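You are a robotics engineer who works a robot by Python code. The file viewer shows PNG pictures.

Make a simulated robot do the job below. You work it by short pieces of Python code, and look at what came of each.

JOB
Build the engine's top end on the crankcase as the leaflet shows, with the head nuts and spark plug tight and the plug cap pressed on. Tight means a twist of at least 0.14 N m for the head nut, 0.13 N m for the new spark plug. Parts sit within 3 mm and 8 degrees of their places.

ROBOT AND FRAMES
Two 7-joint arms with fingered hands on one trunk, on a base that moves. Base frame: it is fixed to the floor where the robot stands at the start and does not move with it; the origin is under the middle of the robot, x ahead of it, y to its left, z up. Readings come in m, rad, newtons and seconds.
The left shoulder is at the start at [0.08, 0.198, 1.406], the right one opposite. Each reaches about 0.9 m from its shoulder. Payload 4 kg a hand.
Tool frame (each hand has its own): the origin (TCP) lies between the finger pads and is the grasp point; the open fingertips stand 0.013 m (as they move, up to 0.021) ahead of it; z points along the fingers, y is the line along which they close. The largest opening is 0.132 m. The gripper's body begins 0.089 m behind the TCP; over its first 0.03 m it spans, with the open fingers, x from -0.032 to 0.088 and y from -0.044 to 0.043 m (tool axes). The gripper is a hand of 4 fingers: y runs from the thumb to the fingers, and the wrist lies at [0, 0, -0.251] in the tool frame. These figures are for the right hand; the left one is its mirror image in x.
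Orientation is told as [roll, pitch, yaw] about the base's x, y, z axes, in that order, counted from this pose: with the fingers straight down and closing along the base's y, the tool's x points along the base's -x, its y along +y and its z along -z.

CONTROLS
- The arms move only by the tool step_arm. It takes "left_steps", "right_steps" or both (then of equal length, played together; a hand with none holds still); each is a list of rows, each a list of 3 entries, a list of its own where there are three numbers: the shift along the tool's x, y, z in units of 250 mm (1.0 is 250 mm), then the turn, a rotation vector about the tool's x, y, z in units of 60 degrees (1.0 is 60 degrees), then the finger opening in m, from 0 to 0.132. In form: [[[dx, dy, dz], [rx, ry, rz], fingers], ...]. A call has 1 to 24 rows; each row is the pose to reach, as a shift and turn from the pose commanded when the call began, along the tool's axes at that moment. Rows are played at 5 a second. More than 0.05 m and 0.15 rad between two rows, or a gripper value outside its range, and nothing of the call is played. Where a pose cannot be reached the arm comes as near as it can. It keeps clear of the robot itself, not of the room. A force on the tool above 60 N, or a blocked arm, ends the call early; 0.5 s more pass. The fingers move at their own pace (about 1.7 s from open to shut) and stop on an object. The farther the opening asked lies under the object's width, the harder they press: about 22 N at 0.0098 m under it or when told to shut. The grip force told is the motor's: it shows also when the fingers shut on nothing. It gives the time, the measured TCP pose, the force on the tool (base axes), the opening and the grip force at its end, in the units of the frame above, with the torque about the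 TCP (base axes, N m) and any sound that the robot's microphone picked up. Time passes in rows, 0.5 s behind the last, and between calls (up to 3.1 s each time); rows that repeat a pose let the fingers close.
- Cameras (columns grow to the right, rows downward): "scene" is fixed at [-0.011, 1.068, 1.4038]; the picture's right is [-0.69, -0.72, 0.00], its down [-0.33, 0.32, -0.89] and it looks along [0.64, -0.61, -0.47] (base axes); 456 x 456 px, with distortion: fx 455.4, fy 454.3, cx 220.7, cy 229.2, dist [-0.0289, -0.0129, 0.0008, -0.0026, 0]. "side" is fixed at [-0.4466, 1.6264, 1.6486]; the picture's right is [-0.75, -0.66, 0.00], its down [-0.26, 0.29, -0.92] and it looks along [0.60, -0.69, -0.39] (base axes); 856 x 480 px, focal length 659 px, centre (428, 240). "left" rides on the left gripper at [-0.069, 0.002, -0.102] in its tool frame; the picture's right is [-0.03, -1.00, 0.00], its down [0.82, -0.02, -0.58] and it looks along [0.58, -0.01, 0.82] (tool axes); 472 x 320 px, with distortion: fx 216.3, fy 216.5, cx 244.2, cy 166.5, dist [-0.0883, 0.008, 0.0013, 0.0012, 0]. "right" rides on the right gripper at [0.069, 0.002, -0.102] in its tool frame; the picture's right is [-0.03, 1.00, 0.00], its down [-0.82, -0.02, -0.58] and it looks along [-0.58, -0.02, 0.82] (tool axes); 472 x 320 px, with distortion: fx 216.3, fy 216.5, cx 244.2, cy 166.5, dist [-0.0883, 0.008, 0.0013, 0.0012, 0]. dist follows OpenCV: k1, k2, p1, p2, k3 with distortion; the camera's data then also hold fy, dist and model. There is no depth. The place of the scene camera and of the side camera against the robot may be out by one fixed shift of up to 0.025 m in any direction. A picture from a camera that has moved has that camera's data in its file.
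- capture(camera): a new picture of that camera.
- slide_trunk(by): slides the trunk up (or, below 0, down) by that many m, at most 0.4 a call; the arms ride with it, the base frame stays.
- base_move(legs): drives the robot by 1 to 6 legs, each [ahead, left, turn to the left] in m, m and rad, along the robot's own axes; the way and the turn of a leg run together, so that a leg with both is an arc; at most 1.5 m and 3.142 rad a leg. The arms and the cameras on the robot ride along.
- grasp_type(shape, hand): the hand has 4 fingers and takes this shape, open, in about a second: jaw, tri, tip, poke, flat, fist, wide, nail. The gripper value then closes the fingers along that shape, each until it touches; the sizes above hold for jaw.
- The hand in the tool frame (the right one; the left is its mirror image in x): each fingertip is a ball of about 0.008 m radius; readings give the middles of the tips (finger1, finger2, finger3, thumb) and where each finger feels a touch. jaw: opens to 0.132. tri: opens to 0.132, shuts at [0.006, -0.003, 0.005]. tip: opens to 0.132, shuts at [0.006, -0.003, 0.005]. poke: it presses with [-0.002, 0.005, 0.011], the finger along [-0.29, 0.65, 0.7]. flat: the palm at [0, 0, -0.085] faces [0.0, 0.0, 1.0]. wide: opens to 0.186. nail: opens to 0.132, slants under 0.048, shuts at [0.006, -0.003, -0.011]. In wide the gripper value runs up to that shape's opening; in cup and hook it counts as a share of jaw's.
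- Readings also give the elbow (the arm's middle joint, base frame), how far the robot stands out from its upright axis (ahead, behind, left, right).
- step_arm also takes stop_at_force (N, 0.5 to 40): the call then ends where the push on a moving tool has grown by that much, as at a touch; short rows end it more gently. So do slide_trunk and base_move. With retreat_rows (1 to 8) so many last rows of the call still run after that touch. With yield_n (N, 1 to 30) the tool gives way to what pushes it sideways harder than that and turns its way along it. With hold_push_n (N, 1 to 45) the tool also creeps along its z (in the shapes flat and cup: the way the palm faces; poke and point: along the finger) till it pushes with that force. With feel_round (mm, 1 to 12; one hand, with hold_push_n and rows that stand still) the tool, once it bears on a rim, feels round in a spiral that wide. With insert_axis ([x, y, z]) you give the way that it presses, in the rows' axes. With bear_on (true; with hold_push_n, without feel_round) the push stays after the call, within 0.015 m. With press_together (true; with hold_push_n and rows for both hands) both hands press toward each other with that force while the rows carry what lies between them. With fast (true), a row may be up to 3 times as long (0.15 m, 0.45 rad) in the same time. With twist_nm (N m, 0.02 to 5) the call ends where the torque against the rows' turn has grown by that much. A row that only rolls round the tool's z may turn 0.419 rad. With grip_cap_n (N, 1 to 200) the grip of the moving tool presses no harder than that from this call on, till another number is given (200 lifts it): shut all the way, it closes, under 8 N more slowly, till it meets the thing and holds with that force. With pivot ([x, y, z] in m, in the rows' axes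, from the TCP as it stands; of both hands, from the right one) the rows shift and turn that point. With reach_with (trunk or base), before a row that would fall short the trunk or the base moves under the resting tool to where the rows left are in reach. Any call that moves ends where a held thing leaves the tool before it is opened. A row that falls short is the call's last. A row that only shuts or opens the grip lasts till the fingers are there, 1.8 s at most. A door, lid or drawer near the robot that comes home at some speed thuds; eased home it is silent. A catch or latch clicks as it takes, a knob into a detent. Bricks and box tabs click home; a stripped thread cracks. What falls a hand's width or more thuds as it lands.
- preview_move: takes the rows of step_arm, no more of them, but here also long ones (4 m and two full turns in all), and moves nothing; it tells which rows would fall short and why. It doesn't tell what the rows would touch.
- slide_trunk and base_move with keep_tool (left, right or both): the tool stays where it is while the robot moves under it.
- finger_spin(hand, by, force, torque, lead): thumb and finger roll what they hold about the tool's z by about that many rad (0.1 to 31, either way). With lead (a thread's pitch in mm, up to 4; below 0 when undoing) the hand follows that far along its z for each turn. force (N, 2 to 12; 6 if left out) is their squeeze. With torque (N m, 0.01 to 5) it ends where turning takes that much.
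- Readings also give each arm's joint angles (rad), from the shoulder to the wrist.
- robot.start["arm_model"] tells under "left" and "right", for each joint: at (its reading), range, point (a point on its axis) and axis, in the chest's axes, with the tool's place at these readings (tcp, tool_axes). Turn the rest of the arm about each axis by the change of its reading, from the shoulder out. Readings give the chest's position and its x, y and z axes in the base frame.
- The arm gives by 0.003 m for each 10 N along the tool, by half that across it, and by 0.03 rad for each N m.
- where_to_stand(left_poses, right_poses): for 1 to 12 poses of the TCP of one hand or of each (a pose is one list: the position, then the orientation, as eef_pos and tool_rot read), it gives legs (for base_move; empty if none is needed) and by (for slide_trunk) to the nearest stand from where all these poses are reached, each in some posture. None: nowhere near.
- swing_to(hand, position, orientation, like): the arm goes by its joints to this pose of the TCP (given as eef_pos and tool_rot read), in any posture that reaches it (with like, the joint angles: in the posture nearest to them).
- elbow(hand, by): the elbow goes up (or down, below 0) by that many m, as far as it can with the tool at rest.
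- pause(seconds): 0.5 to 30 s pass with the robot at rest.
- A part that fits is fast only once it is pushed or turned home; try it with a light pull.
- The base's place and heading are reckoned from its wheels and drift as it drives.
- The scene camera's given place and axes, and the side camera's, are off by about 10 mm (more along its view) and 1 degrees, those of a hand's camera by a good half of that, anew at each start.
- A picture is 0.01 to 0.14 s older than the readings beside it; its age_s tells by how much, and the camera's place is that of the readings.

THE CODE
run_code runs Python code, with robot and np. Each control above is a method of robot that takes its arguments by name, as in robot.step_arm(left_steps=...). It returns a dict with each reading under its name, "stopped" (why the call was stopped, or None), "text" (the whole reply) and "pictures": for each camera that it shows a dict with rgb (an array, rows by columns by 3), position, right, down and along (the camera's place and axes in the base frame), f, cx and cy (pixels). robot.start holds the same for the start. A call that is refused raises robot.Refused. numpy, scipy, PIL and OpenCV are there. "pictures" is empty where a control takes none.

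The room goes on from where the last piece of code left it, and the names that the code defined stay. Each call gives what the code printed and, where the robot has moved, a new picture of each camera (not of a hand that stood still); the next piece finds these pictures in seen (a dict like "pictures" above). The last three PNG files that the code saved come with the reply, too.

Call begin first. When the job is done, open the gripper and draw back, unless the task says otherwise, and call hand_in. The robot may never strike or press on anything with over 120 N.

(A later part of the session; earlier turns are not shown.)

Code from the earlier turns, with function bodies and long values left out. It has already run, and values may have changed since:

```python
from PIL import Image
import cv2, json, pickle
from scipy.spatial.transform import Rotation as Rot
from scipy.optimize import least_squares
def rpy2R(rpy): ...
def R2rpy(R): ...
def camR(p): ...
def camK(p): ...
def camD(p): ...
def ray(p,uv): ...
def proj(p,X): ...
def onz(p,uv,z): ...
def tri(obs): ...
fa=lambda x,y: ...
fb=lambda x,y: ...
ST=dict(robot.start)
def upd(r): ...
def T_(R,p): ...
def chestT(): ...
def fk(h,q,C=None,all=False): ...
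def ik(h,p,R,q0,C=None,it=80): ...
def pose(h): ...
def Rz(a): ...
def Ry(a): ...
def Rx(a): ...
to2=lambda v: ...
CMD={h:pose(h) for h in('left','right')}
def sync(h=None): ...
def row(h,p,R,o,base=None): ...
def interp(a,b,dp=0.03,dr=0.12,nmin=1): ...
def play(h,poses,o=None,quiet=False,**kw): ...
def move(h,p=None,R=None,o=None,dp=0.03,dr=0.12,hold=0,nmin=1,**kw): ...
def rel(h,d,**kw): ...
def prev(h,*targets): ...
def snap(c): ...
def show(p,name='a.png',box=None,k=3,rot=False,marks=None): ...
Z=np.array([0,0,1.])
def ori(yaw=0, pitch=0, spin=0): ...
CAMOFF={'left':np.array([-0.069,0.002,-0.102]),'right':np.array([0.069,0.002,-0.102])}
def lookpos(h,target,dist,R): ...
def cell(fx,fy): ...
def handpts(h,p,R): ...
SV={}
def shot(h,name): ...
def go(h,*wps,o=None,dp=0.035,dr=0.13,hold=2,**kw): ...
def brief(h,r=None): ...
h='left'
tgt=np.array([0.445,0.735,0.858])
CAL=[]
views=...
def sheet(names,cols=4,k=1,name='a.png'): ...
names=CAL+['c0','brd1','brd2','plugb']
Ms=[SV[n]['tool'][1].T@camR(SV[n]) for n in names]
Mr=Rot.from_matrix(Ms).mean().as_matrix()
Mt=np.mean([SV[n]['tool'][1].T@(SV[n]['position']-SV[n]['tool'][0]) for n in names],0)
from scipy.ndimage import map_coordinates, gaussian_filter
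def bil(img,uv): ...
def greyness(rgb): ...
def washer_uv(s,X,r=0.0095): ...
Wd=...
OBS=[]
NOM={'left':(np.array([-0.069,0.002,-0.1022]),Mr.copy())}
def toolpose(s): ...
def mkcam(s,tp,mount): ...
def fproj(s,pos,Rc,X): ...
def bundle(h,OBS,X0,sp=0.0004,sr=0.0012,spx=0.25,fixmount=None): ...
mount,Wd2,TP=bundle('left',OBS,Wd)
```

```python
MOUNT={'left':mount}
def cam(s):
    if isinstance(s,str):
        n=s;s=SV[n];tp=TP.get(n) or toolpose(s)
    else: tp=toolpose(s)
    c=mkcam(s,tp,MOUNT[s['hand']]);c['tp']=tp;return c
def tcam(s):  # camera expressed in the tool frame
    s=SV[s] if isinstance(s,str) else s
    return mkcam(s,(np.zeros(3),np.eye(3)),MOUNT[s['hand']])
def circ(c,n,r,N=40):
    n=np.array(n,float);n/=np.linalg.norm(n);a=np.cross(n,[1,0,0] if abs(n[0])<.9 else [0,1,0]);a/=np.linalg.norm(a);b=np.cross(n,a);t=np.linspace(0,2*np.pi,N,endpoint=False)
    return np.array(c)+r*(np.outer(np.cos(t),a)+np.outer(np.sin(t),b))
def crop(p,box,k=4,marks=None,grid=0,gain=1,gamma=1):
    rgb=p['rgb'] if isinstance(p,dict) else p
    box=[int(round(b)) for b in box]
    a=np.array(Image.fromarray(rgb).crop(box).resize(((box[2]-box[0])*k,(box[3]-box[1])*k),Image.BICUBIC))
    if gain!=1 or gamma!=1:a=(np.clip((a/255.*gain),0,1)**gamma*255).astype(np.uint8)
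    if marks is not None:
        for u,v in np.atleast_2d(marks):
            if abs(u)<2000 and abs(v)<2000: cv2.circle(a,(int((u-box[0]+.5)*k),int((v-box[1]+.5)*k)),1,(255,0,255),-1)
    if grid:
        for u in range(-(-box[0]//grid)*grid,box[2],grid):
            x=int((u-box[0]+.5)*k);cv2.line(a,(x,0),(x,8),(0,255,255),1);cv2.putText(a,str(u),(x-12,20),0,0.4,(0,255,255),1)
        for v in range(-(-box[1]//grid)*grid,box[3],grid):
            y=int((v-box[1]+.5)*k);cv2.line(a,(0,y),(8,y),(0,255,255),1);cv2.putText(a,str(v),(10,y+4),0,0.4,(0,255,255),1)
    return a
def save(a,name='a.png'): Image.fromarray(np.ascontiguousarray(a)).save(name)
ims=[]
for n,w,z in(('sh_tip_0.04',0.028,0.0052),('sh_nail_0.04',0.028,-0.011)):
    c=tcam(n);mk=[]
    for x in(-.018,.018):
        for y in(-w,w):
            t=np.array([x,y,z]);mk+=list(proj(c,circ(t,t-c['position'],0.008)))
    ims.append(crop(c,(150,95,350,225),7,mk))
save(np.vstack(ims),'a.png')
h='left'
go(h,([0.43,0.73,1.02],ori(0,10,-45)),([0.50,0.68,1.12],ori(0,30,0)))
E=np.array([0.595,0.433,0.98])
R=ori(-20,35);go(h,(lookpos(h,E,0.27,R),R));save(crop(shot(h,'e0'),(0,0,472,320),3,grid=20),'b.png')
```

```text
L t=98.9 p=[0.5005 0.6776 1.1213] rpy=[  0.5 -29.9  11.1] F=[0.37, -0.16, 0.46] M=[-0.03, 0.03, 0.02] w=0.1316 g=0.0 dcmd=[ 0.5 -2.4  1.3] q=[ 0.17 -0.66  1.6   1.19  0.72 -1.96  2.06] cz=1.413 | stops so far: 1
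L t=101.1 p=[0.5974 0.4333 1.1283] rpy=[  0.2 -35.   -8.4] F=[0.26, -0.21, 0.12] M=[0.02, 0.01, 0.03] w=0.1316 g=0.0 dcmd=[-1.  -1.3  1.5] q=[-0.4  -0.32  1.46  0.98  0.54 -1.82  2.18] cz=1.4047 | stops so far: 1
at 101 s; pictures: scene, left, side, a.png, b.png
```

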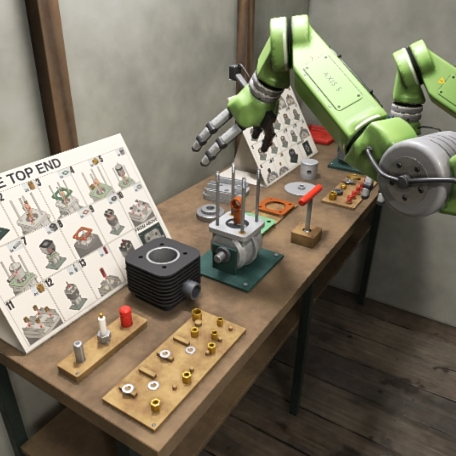

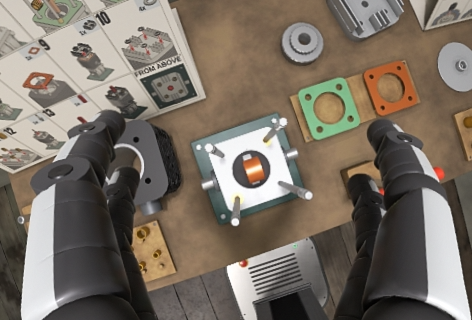

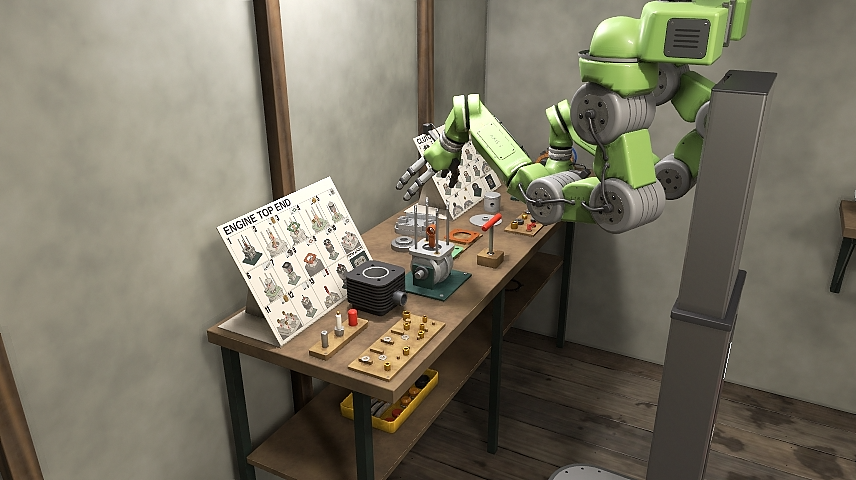

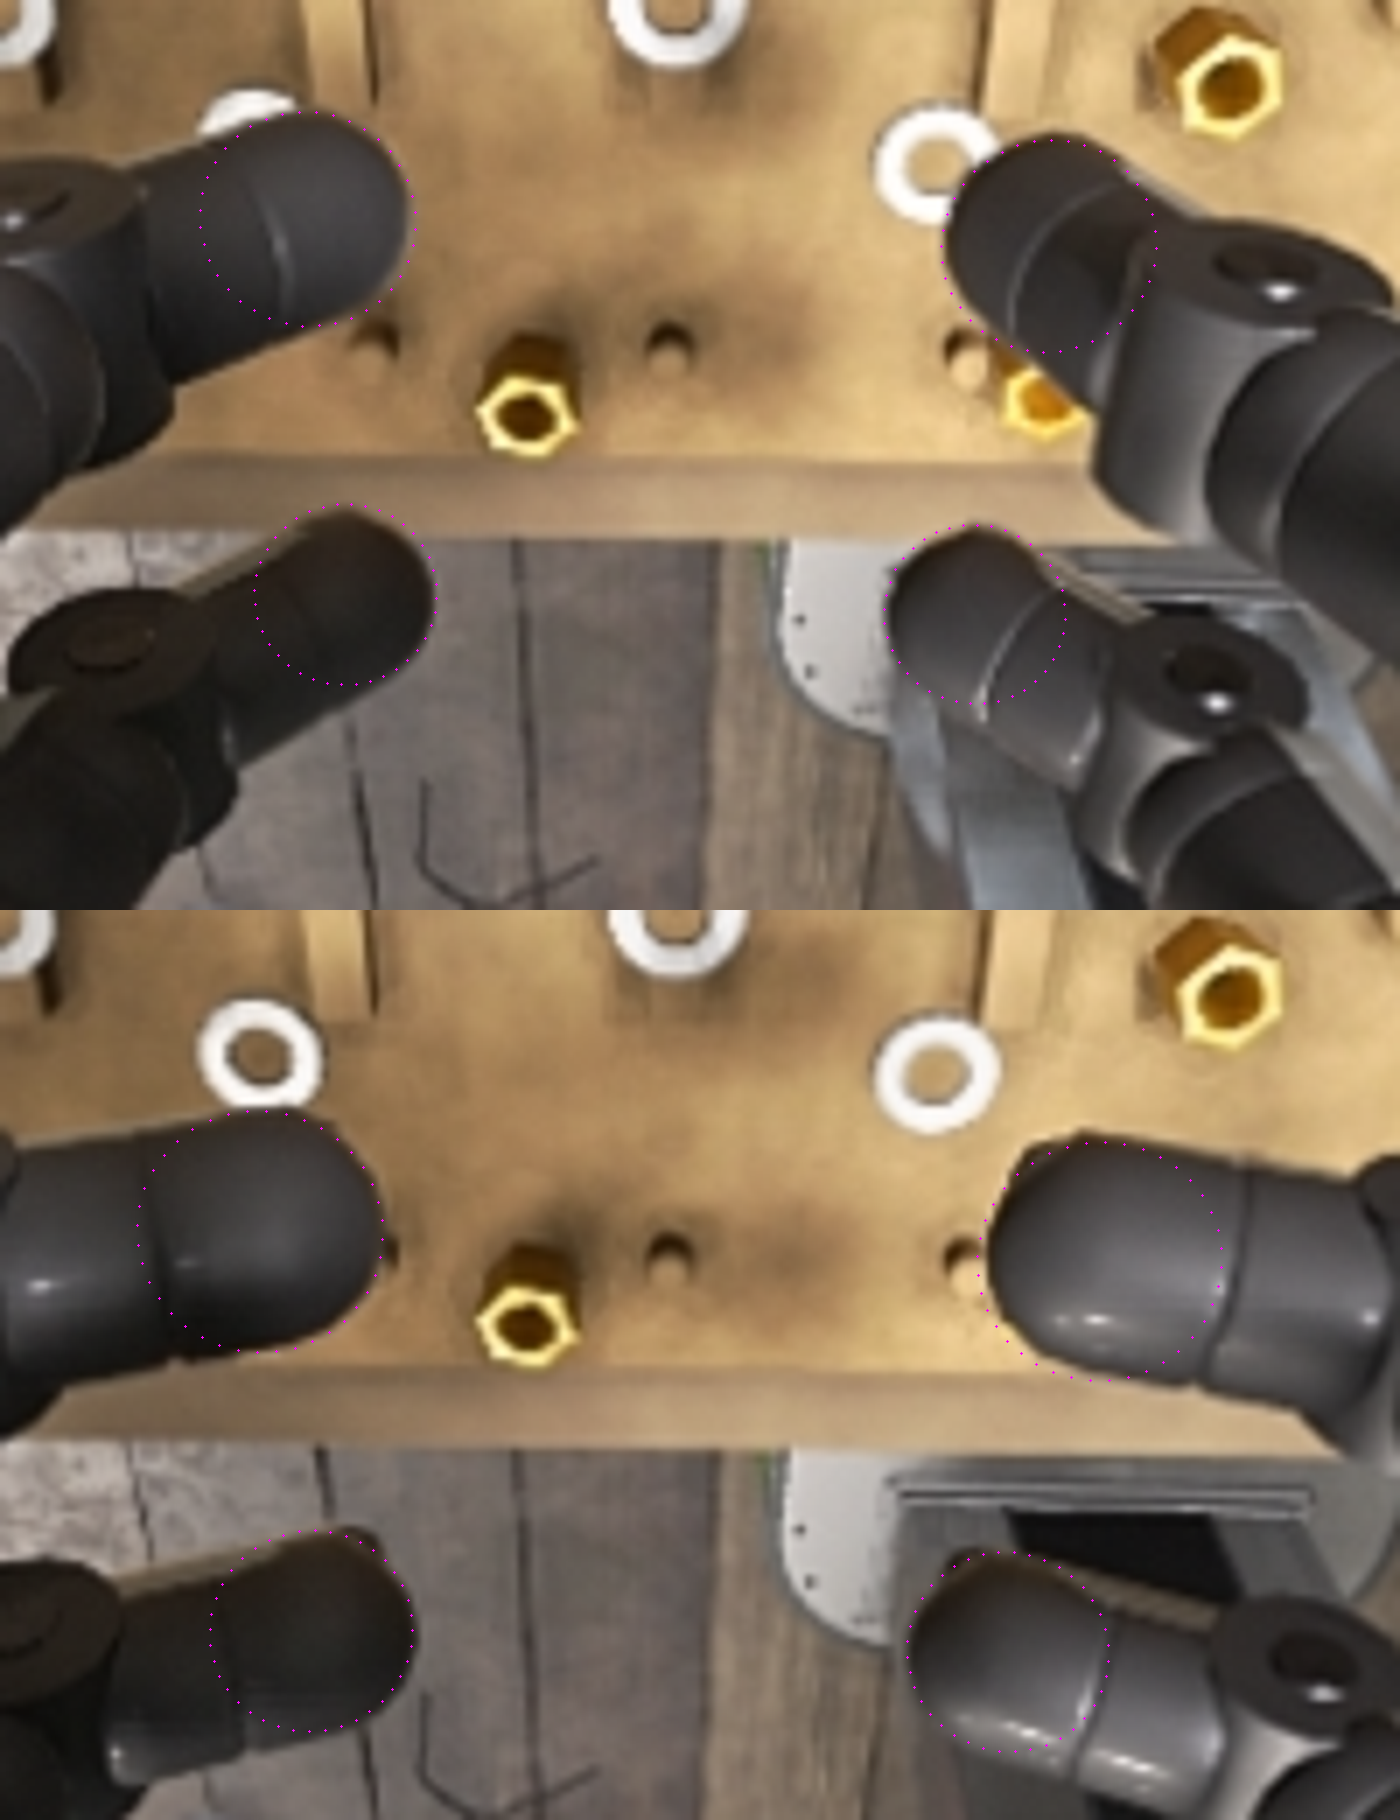

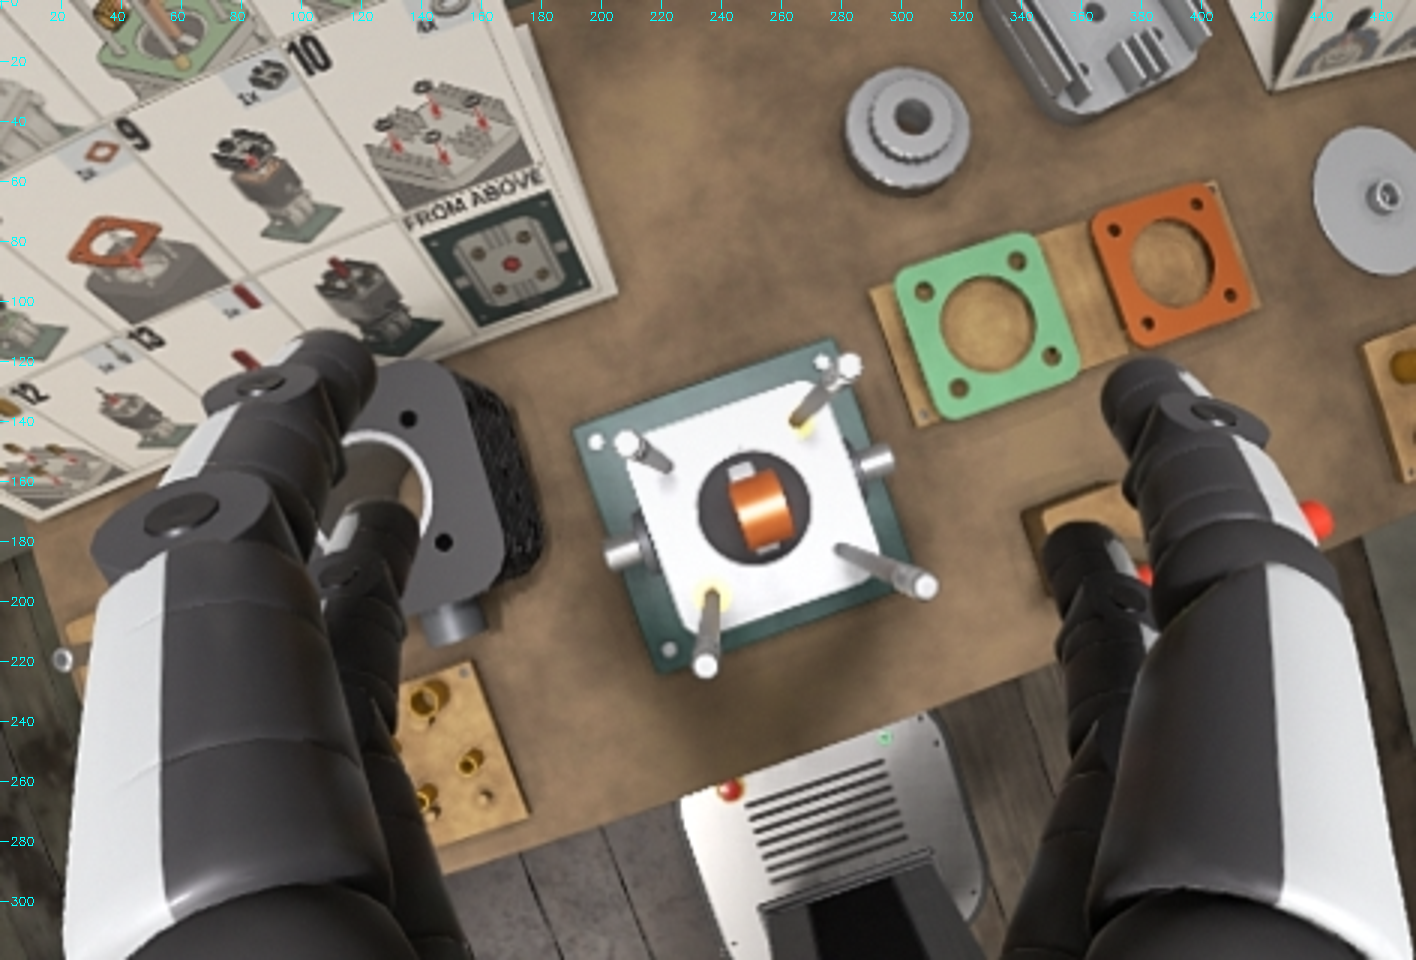

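```python
h='left';E=np.array([0.59,0.43,1.03])
def look(h,name,tgt,d,R,**kw):
    p=lookpos(h,tgt,d,R);go(h,(p,R),hold=3,**kw);return shot(h,name)
look(h,'e1',[0.59,0.43,1.06],0.19,ori(-20,15))
look(h,'e2',[0.59,0.43,1.06],0.20,ori(-20,60))
look(h,'e3',[0.59,0.43,1.03],0.21,ori(-60,65))
sheet([crop(SV[n],(140,60,360,280),3,grid=20) for n in('e1','e2','e3')],cols=3)
```

```text
L t=102.4 p=[0.6162 0.4257 1.1238] rpy=[  0.3 -15.   -8.5] F=[0.06, -0.08, -0.18] M=[0.04, 0.02, -0.02] w=0.1316 g=0.1 dcmd=[ 0.9 -1.3  2. ] q=[-0.4   0.18  1.37  0.44  0.73 -2.15  2.37] cz=1.4047 | stops so far: 1
L t=104.5 p=[0.5616 0.4337 1.1321] rpy=[  0.3 -60.   -8.5] F=[-0.48, 0.13, 0.48] M=[0.0, 0.01, -0.03] w=0.1316 g=0.2 dcmd=[ 1.  -1.8  1.3] q=[-0.43 -0.78  1.29  1.52  0.22 -1.15  1.98] cz=1.4047 | stops so far: 1
L t=106.4 p=[0.5636 0.4608 1.1076] rpy=[ -0.1 -64.9 -48.6] F=[-0.3, -0.31, 0.11] M=[0.02, -0.02, -0.03] w=0.1316 g=0.1 dcmd=[-0.2 -0.6  1. ] q=[ 0.08 -0.47  1.17  1.2   1.48 -1.6   0.97] cz=1.4047 | stops so far: 1
at 106 s; pictures: scene, left, side, a.png
```

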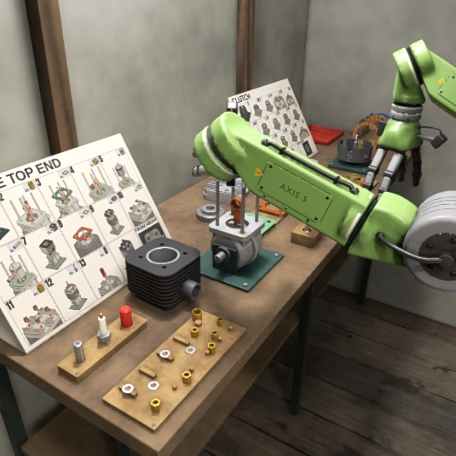

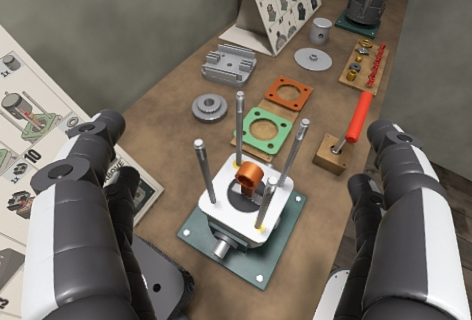

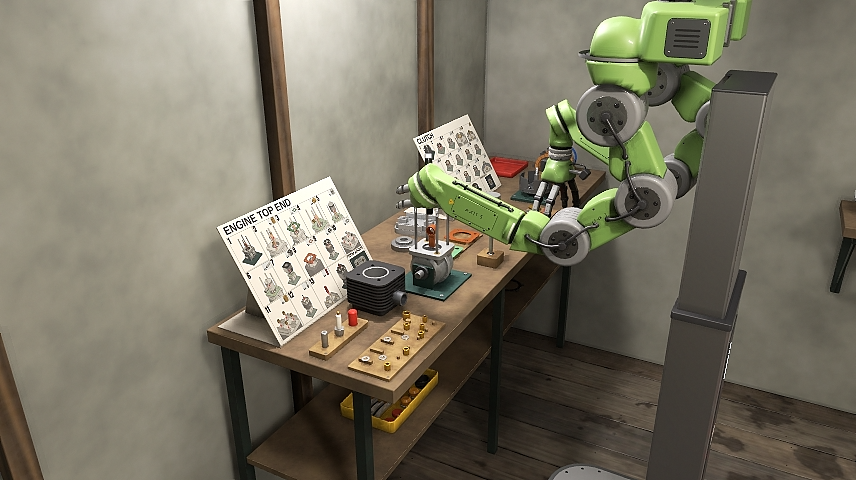

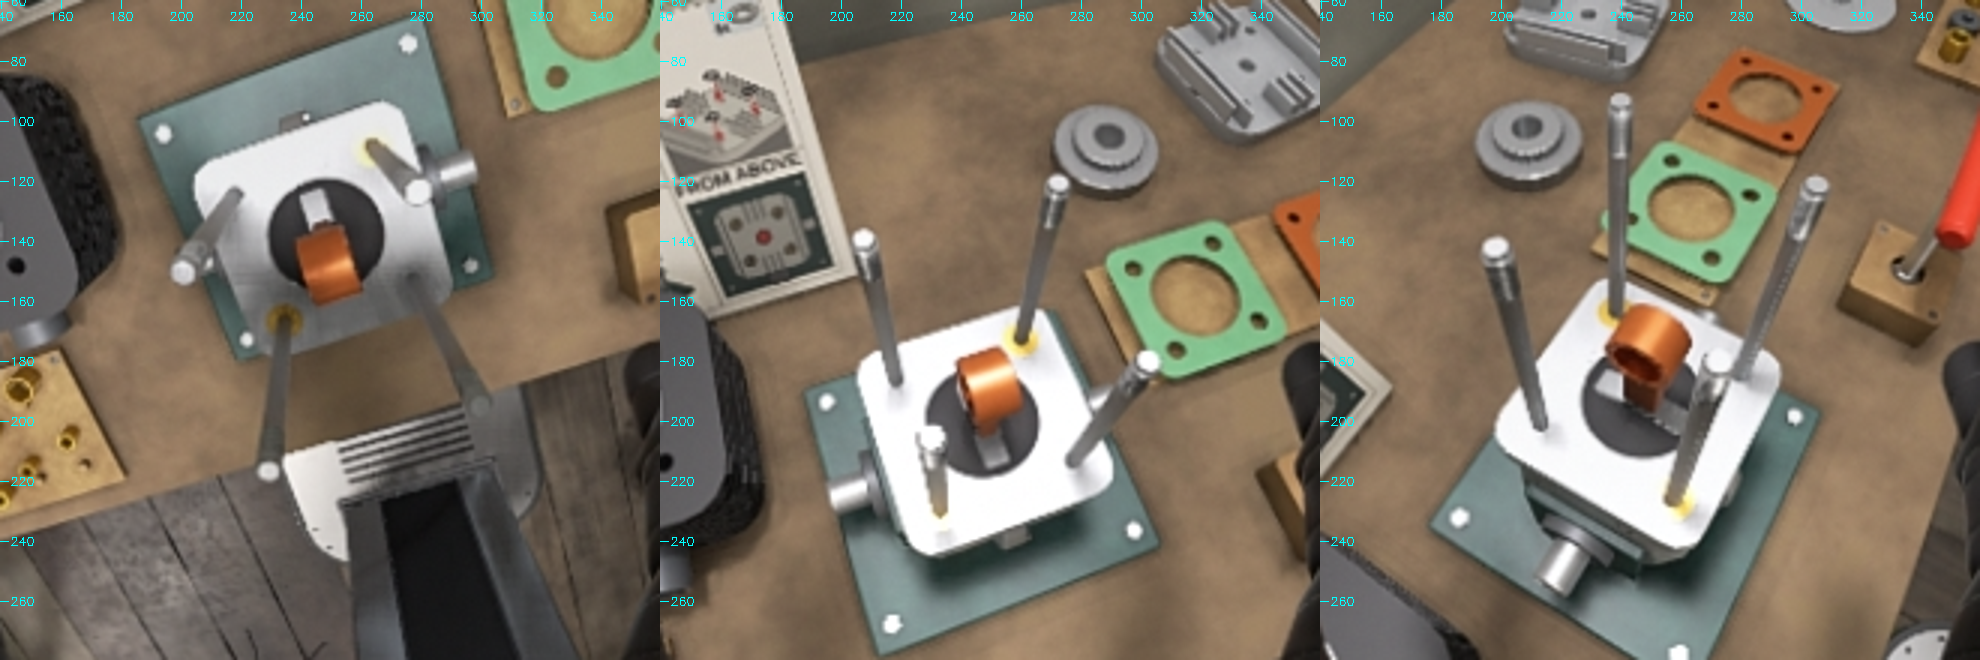

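```python
def px(x,y,box,k): return (box[0]+(x+.5)/k-.5,box[1]+(y+.5)/k-.5)
b=(140,60)
pk={'RL':[(626,442),(183,271),(863,240),(1496,248)],'RR':[(849,364),(417,190),(1057,185),(1620,101)],'FL':[(705,665),(268,471),(932,437),(1717,361)],'FR':[(925,586),(481,405),(1148,361),(1816,185)],
'sRL':[(596,442),(163,133),(826,402),(1459,517)],'sFR':[None,(471,265),(1134,530),(1794,416)],'sFL':[(669,650),(247,340),(892,624),(1678,655)],'sRR':[(821,362),(408,44),None,None],'bore':[(754,507),(326,235),(982,421),(1642,403)]}
EO=[];X0={}
for k,v in pk.items():
    ob=[]
    for i,a in enumerate(v):
        if a is None:continue
        uv=px(*a,(0,0),3) if i==0 else px(a[0]-660*(i-1),a[1],b,3)
        ob.append((cam(f'e{i}'),uv));EO.append((f'e{i}',k,np.array(uv)))
    X0[k],e=tri(ob);print(k,X0[k],e)
_,XE,tp=bundle('left',EO,X0,fixmount=MOUNT['left'],spx=0.35);TP.update(tp)
c=np.mean([XE[k] for k in('RL','RR','FL','FR')],0);print(c)
for a,b_ in(('FL','RL'),('FR','RR'),('FR','FL'),('RR','RL'),('sFL','sRL'),('sFR','sFL')):
    d=XE[b_]-XE[a];print(a,b_,np.linalg.norm(d),np.degrees(np.arctan2(d[1],d[0])))
```

```text
RL [0.6128 0.4591 1.0775] [0.0009, 0.0003, 0.0005, 0.0009]
RR [0.6268 0.3984 1.0773] [0.0009, 0.0003, 0.0006, 0.0008]
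FL [0.5522 0.4452 1.0783] [0.0008, 0.0005, 0.0008, 0.0003]
FR [0.5661 0.3845 1.0777] [0.0009, 0.0002, 0.0003, 0.0004]
sRL [0.6377 0.5069 0.861 ] [0.0004, 0.0009, 0.0004, 0.0011]
sFR [0.5408 0.3364 0.8602] [0.0008, 0.0003, 0.0006]
sFL [0.5088 0.4775 0.8616] [0.0007, 0.0006, 0.0009, 0.0003]
sRR [0.6699 0.368  0.8643] [0.0005, 0.0005]
bore [0.5895 0.4217 0.951 ] [0.0009, 0.0005, 0.0005, 0.0011]
px rms 0.19049388976845477 pose adj rms [0.3101 0.3993 0.2593 0.3921 0.3111 0.5169] 
mount [ 0. -0. -0. -0. -0.  0.] +- [0.005 0.005 0.005 0.01  0.01  0.01 ]
RL [0.6129 0.4591 1.0775] [0.3168 0.2827 0.6524]
RR [0.6269 0.3984 1.0774] [0.3361 0.3448 0.6881]
FL [0.5523 0.4452 1.0781] [0.2805 0.2883 0.6664]
FR [0.5661 0.3845 1.0777] [0.2787 0.3871 0.6621]
sRL [0.6377 0.5068 0.8609] [0.5955 0.5242 2.3167]
sFR [0.541  0.3364 0.8598] [0.4792 0.8889 2.3667]
sFL [0.5088 0.4776 0.861 ] [0.5198 0.4331 2.3457]
sRR [0.6699 0.367  0.8613] [0.8857 1.1374 6.1209]
bore [0.5896 0.4217 0.9508] [0.3691 0.3879 1.5038]
[0.5895 0.4218 1.0777]
FL RL 0.0621874496900859 12.864187051521416
FR RR 0.06229868828744908 12.93399491372692
FR FL 0.06230661007491382 102.88052422990762
RR RL 0.06222942727110224 102.98509967495556
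sFL sRL 0.13221133379456185 12.7861859121471
sFR sFL 0.14485844369595247 102.86937012231682
at 106 s; pictures: none, as the robot has not moved
```

```python
HD=12.9;U=Rz(HD)@[1,0,0];V=Rz(HD)@[0,1,0]
E0=np.array([0.5895,0.4218,0])
def EP(u,v,z): return E0+u*U+v*V+z*Z
def toE(X): X=np.array(X)-E0; return np.array([X@U,X@V,X[2]])
A=0.03111
STUD={'FL':(-A,A),'FR':(-A,-A),'RL':(A,A),'RR':(A,-A)}
def cproj(c,X): return fproj(c,c['position'],camR(c),X)
ap={'d1':((1/3*990,1/3*421),'c0'),}
def guess(n,xy,z,k=3): return onz(cam(n),px(*xy,(0,0),k),z)
G={'bear':guess('c0',(1131,254),0.878),'d1':guess('c0',(993,420),0.874),'d2':onz(cam('sh_tip_0.0'),(368.5,128.5),0.874),'n1':guess('c0',(477,446),0.873),'n2':guess('c0',(676,463),0.873),'n3':guess('c0',(899,453),0.873),'n4':guess('c0',(976,321),0.873),
'pin':guess('plugb',(581,470),0.905),'plug':guess('plugb',(737,467),0.93),'cap':guess('plugb',(890,470),0.905)}
print(G)
def multi(X,names,r=22,k=6,marks=None,cols=6,name='a.png',**kw):
    ims=[]
    for n in names:
        c=cam(n);uv=cproj(c,X)[0]
        if (np.array(X)-c['position'])@c['along']<0 or not(5<uv[0]<467 and 5<uv[1]<315):continue
        u,v=int(round(uv[0])),int(round(uv[1]))
        a=crop(c,(u-r,v-r,u+r,v+r),k,cproj(c,marks(c) if callable(marks) else marks) if marks is not None else uv,**kw);cv2.putText(a,f'{n} {u-r},{v-r}',(3,14),0,0.45,(0,255,0),1);ims.append(a)
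    if name: sheet(ims,cols=min(cols,len(ims)),name=name)
    return ims
nm=['sh_tip_0.0','cal1','cal2','cal3','cal7','cal8','cal10','cal12','brd2']
multi(G['bear'],nm,name='a.png');multi((G['d1']+G['d2'])/2,nm,r=30,k=5,name='b.png')
```

```text
{'bear': array([0.4982, 0.6262, 0.878 ]), 'd1': array([0.4375, 0.6393, 0.874 ]), 'd2': array([0.4581, 0.6081, 0.874 ]), 'n1': array([0.3862, 0.8052, 0.873 ]), 'n2': array([0.3955, 0.7374, 0.873 ]), 'n3': array([0.4175, 0.6646, 0.873 ]), 'n4': array([0.4669, 0.659 , 0.873 ]), 'pin': array([0.5469, 0.8358, 0.905 ]), 'plug': array([0.559 , 0.7842, 0.93  ]), 'cap': array([0.5718, 0.7321, 0.905 ])}
at 106 s; pictures: a.png, b.png
```

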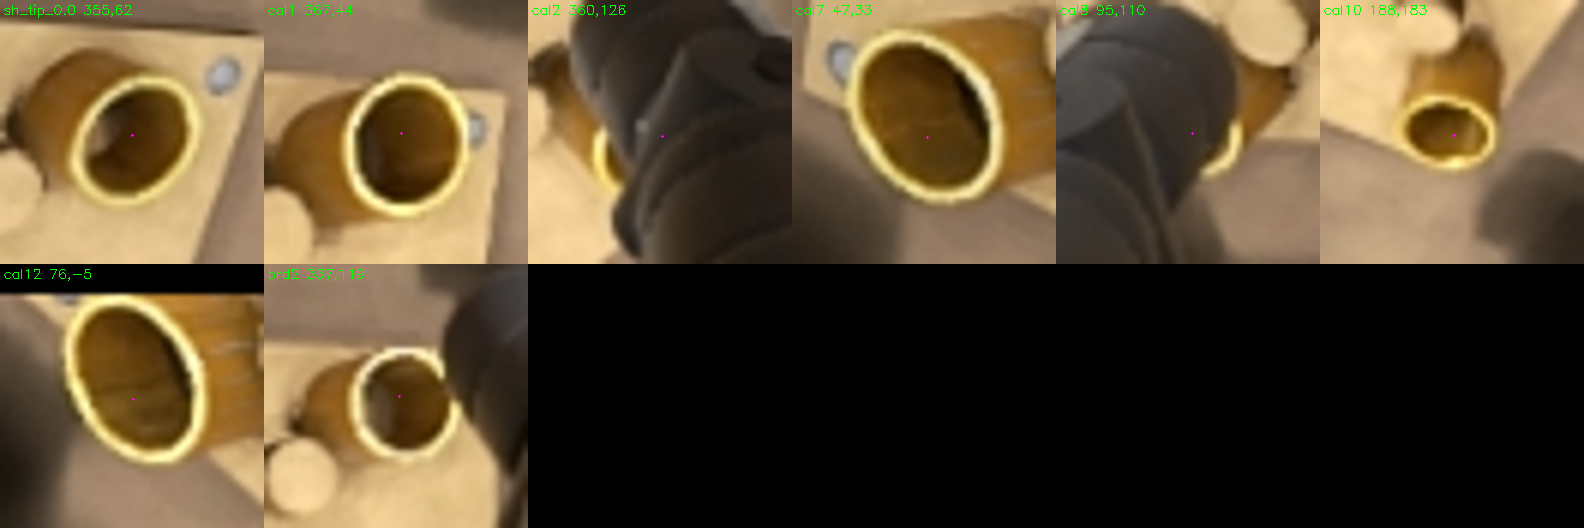

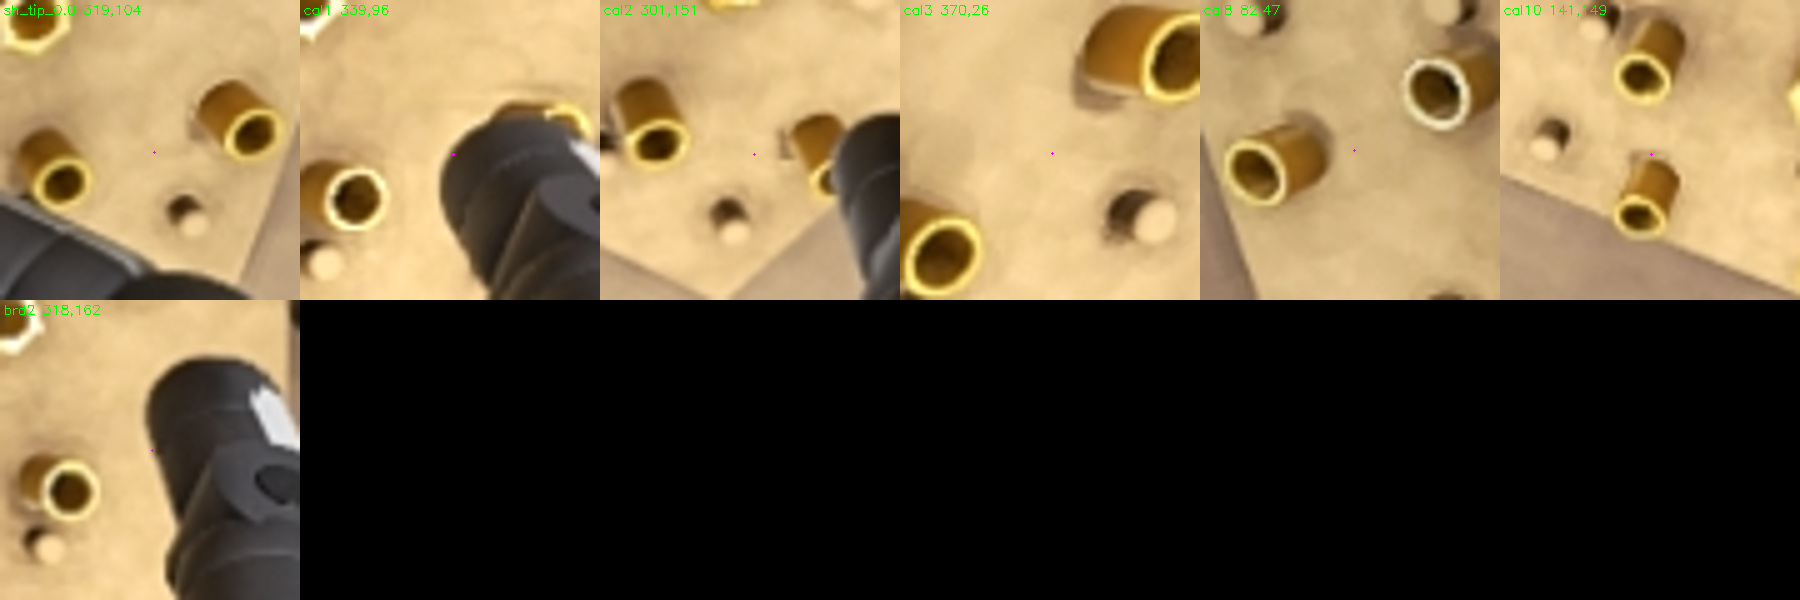

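```python
from scipy.optimize import minimize
def gray(c,s=0.6): return gaussian_filter(c['rgb'].astype(float).mean(2),s)
def ringfit(cams,X,r,dw=0.0013,n=(0,0,1),fixz=False,fixr=False,mode='ridge',feat=gray,sm=(1.5,0.6),verbose=True):
    cams=[cam(c) if isinstance(c,str) else c for c in cams];x=np.r_[X,r]*1000;unit=circ([0,0,0],n,1,36)
    free=np.array([True,True,not fixz,not fixr])
    for s in sm:
        gs=[feat(c,s) for c in cams];Rs=[camR(c) for c in cams]
        def sc(y,each=False):
            xx=x.copy();xx[free]=y;xx=xx/1000;out=[]
            for c,g,Rc in zip(cams,gs,Rs):
                v=[bil(g,fproj(c,c['position'],Rc,xx[:3]+unit*(xx[3]+d))) for d in(-dw,0,dw)]
                out.append({'ridge':np.mean(v[1]-.5*(v[0]+v[2])),'darkin':np.mean(v[2]-v[0]),'brightin':np.mean(v[0]-v[2]),'abs':np.mean(abs(v[0]-v[2]))}[mode])
            return np.array(out) if each else -np.sum(out)
        k=free.sum();res=minimize(sc,x[free],method='Nelder-Mead',options=dict(initial_simplex=x[free]+np.r_[np.zeros((1,k)),np.eye(k)*0.7],xatol=0.02,fatol=0.02));x[free]=res.x
    if verbose:print((x/1000).round(4),sc(res.x,True).round(0))
    return x/1000
PARTS={}
PARTS['bear']=ringfit(['sh_tip_0.0','cal1','cal7','cal10','cal12','brd2'],G['bear'],0.0088)
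PARTS['d1']=ringfit(['sh_tip_0.0','cal1','cal2','cal3','cal8','cal10','brd2'],G['d1'],0.005)
PARTS['d2']=ringfit(['sh_tip_0.0','cal8','cal10','cal3'],G['d2'],0.005)
for k,ns in {'n1':['c0','cal1','cal2','cal3','cal5','cal7','cal8','brd1'],'n2':['c0','cal1','cal2','cal3','cal5','cal7','cal8','cal9','brd1'],'n3':['c0','cal1','cal2','cal3','cal7','cal8','cal9','brd1'],'n4':['c0','cal1','cal2','cal3','cal7','cal8','cal9','brd1']}.items():
    PARTS[k]=ringfit(ns,G[k],0.0044,mode='darkin',dw=0.0007)
def cylmarks(x,z0,r): return np.r_[circ(x[:3],Z,r,24),circ([x[0],x[1],z0],Z,r,24)]
a=multi(PARTS['bear'][:3],['sh_tip_0.0','cal1','cal7','cal10'],marks=cylmarks(PARTS['bear'],0.858,0.0095),r=28,k=7,name=None)
a+=multi(PARTS['d1'][:3],['sh_tip_0.0','cal2','cal8','cal10'],marks=cylmarks(PARTS['d1'],0.858,0.0058),r=14,k=14,name=None)
a+=multi(PARTS['n4'][:3],['sh_tip_0.0','cal3','cal8','cal9'],marks=cylmarks(PARTS['n4'],0.858,0.007),r=14,k=14,name=None)
sheet(a)
```

```text
[0.4974 0.6242 0.8764 0.0085] [49. 63. 74. 26. 71. 49.]
[0.4361 0.6373 0.8722 0.005 ] [35. 58. 35. 62. 60. 35. 46.]
[0.4559 0.6049 0.8723 0.005 ] [33. 41. 26. 60.]
[0.3844 0.806  0.8719 0.0042] [ 99.  69. 122.  79.  51.  42.  32.  79.]
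[0.3946 0.7374 0.8721 0.0043] [ 83.  95.  76. 110.  84.  97.  80.  97.  92.]
[0.416  0.6634 0.8721 0.0041] [ 52.  90.  73.  66.  -0. 105. 100.  97.]
[0.4662 0.6578 0.8722 0.0042] [ 87. 116.  70. 124. 113.  78.  95.  95.]
at 106 s; pictures: a.png
```

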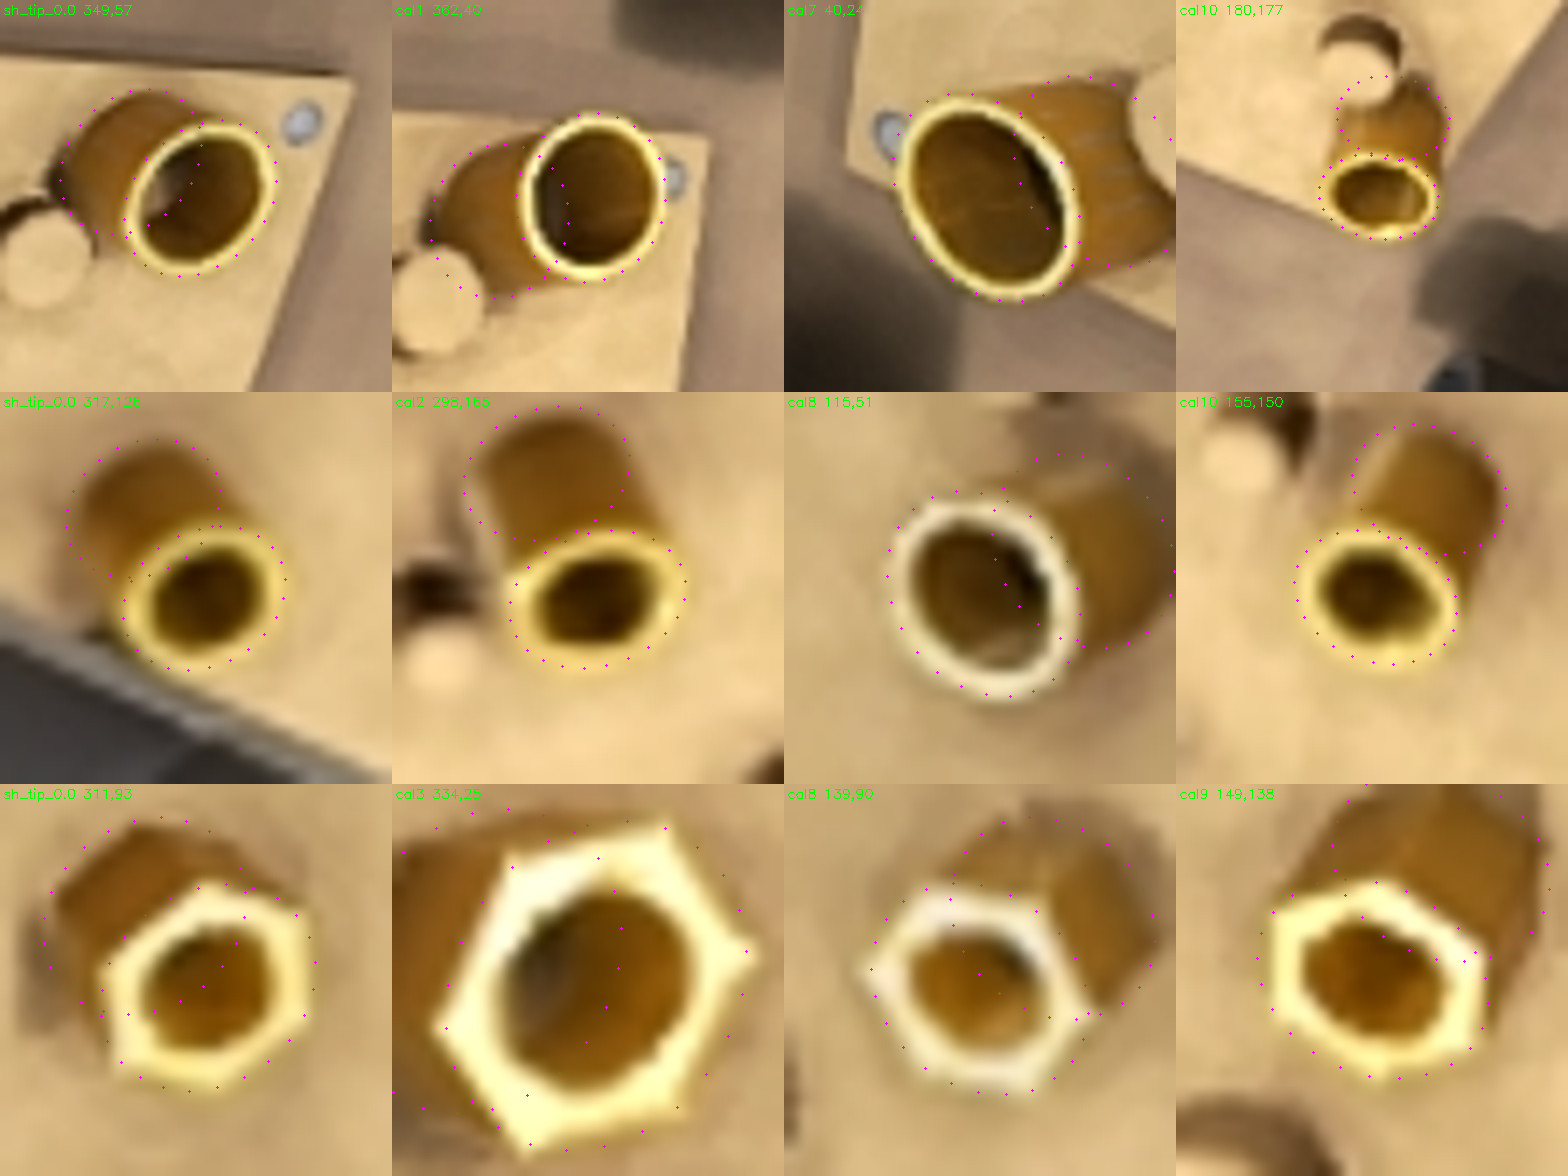

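```python
def rectify(c,O,a,b,ra,rb,res=0.0002,step=0.01,gain=1,gamma=1):
    A_=np.arange(ra[0],ra[1],res);B_=np.arange(rb[0],rb[1],res);AA,BB=np.meshgrid(A_,B_)
    X=np.array(O)+AA.reshape(-1,1)*np.array(a)+BB.reshape(-1,1)*np.array(b)
    uv=cproj(c,X).reshape(*AA.shape,2).astype(np.float32)
    bad=(((X-c['position'])@c['along'])/np.linalg.norm(X-c['position'],axis=1)<0.5).reshape(AA.shape);uv[bad]=-100
    im=cv2.remap(c['rgb'],uv[...,0],uv[...,1],cv2.INTER_CUBIC)
    if gain!=1 or gamma!=1:im=(np.clip((im/255.*gain),0,1)**gamma*255).astype(np.uint8)
    if step:
        for x in np.arange(np.ceil(ra[0]/step-1e-6),ra[1]/step)*step:
            i=int(round((x-ra[0])/res));cv2.putText(im,f'{x*1000:.0f}',(i-8,12),0,0.35,(0,255,255),1)
            for y in np.arange(np.ceil(rb[0]/step-1e-6),rb[1]/step)*step:
                j=int(round((y-rb[0])/res));cv2.drawMarker(im,(i,j),(0,255,255),cv2.MARKER_CROSS,5,1)
        for y in np.arange(np.ceil(rb[0]/step-1e-6),rb[1]/step)*step:
            j=int(round((y-rb[0])/res));cv2.putText(im,f'{y*1000:.0f}',(0,j+4),0,0.35,(0,255,255),1)
    return im
ims=[rectify(tcam(n),[-0.028,0,0],[0,1,0],[0,0,1],(-.09,.09),(-.09,.02),gamma=0.6) for n in('sh_tip_0.012','sh_tip_0.025','sh_tip_0.06','c0','sh_nail_0.012','sh_nail_0.025')]
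sheet(ims,cols=2)
```

```text
at 106 s; pictures: a.png
```

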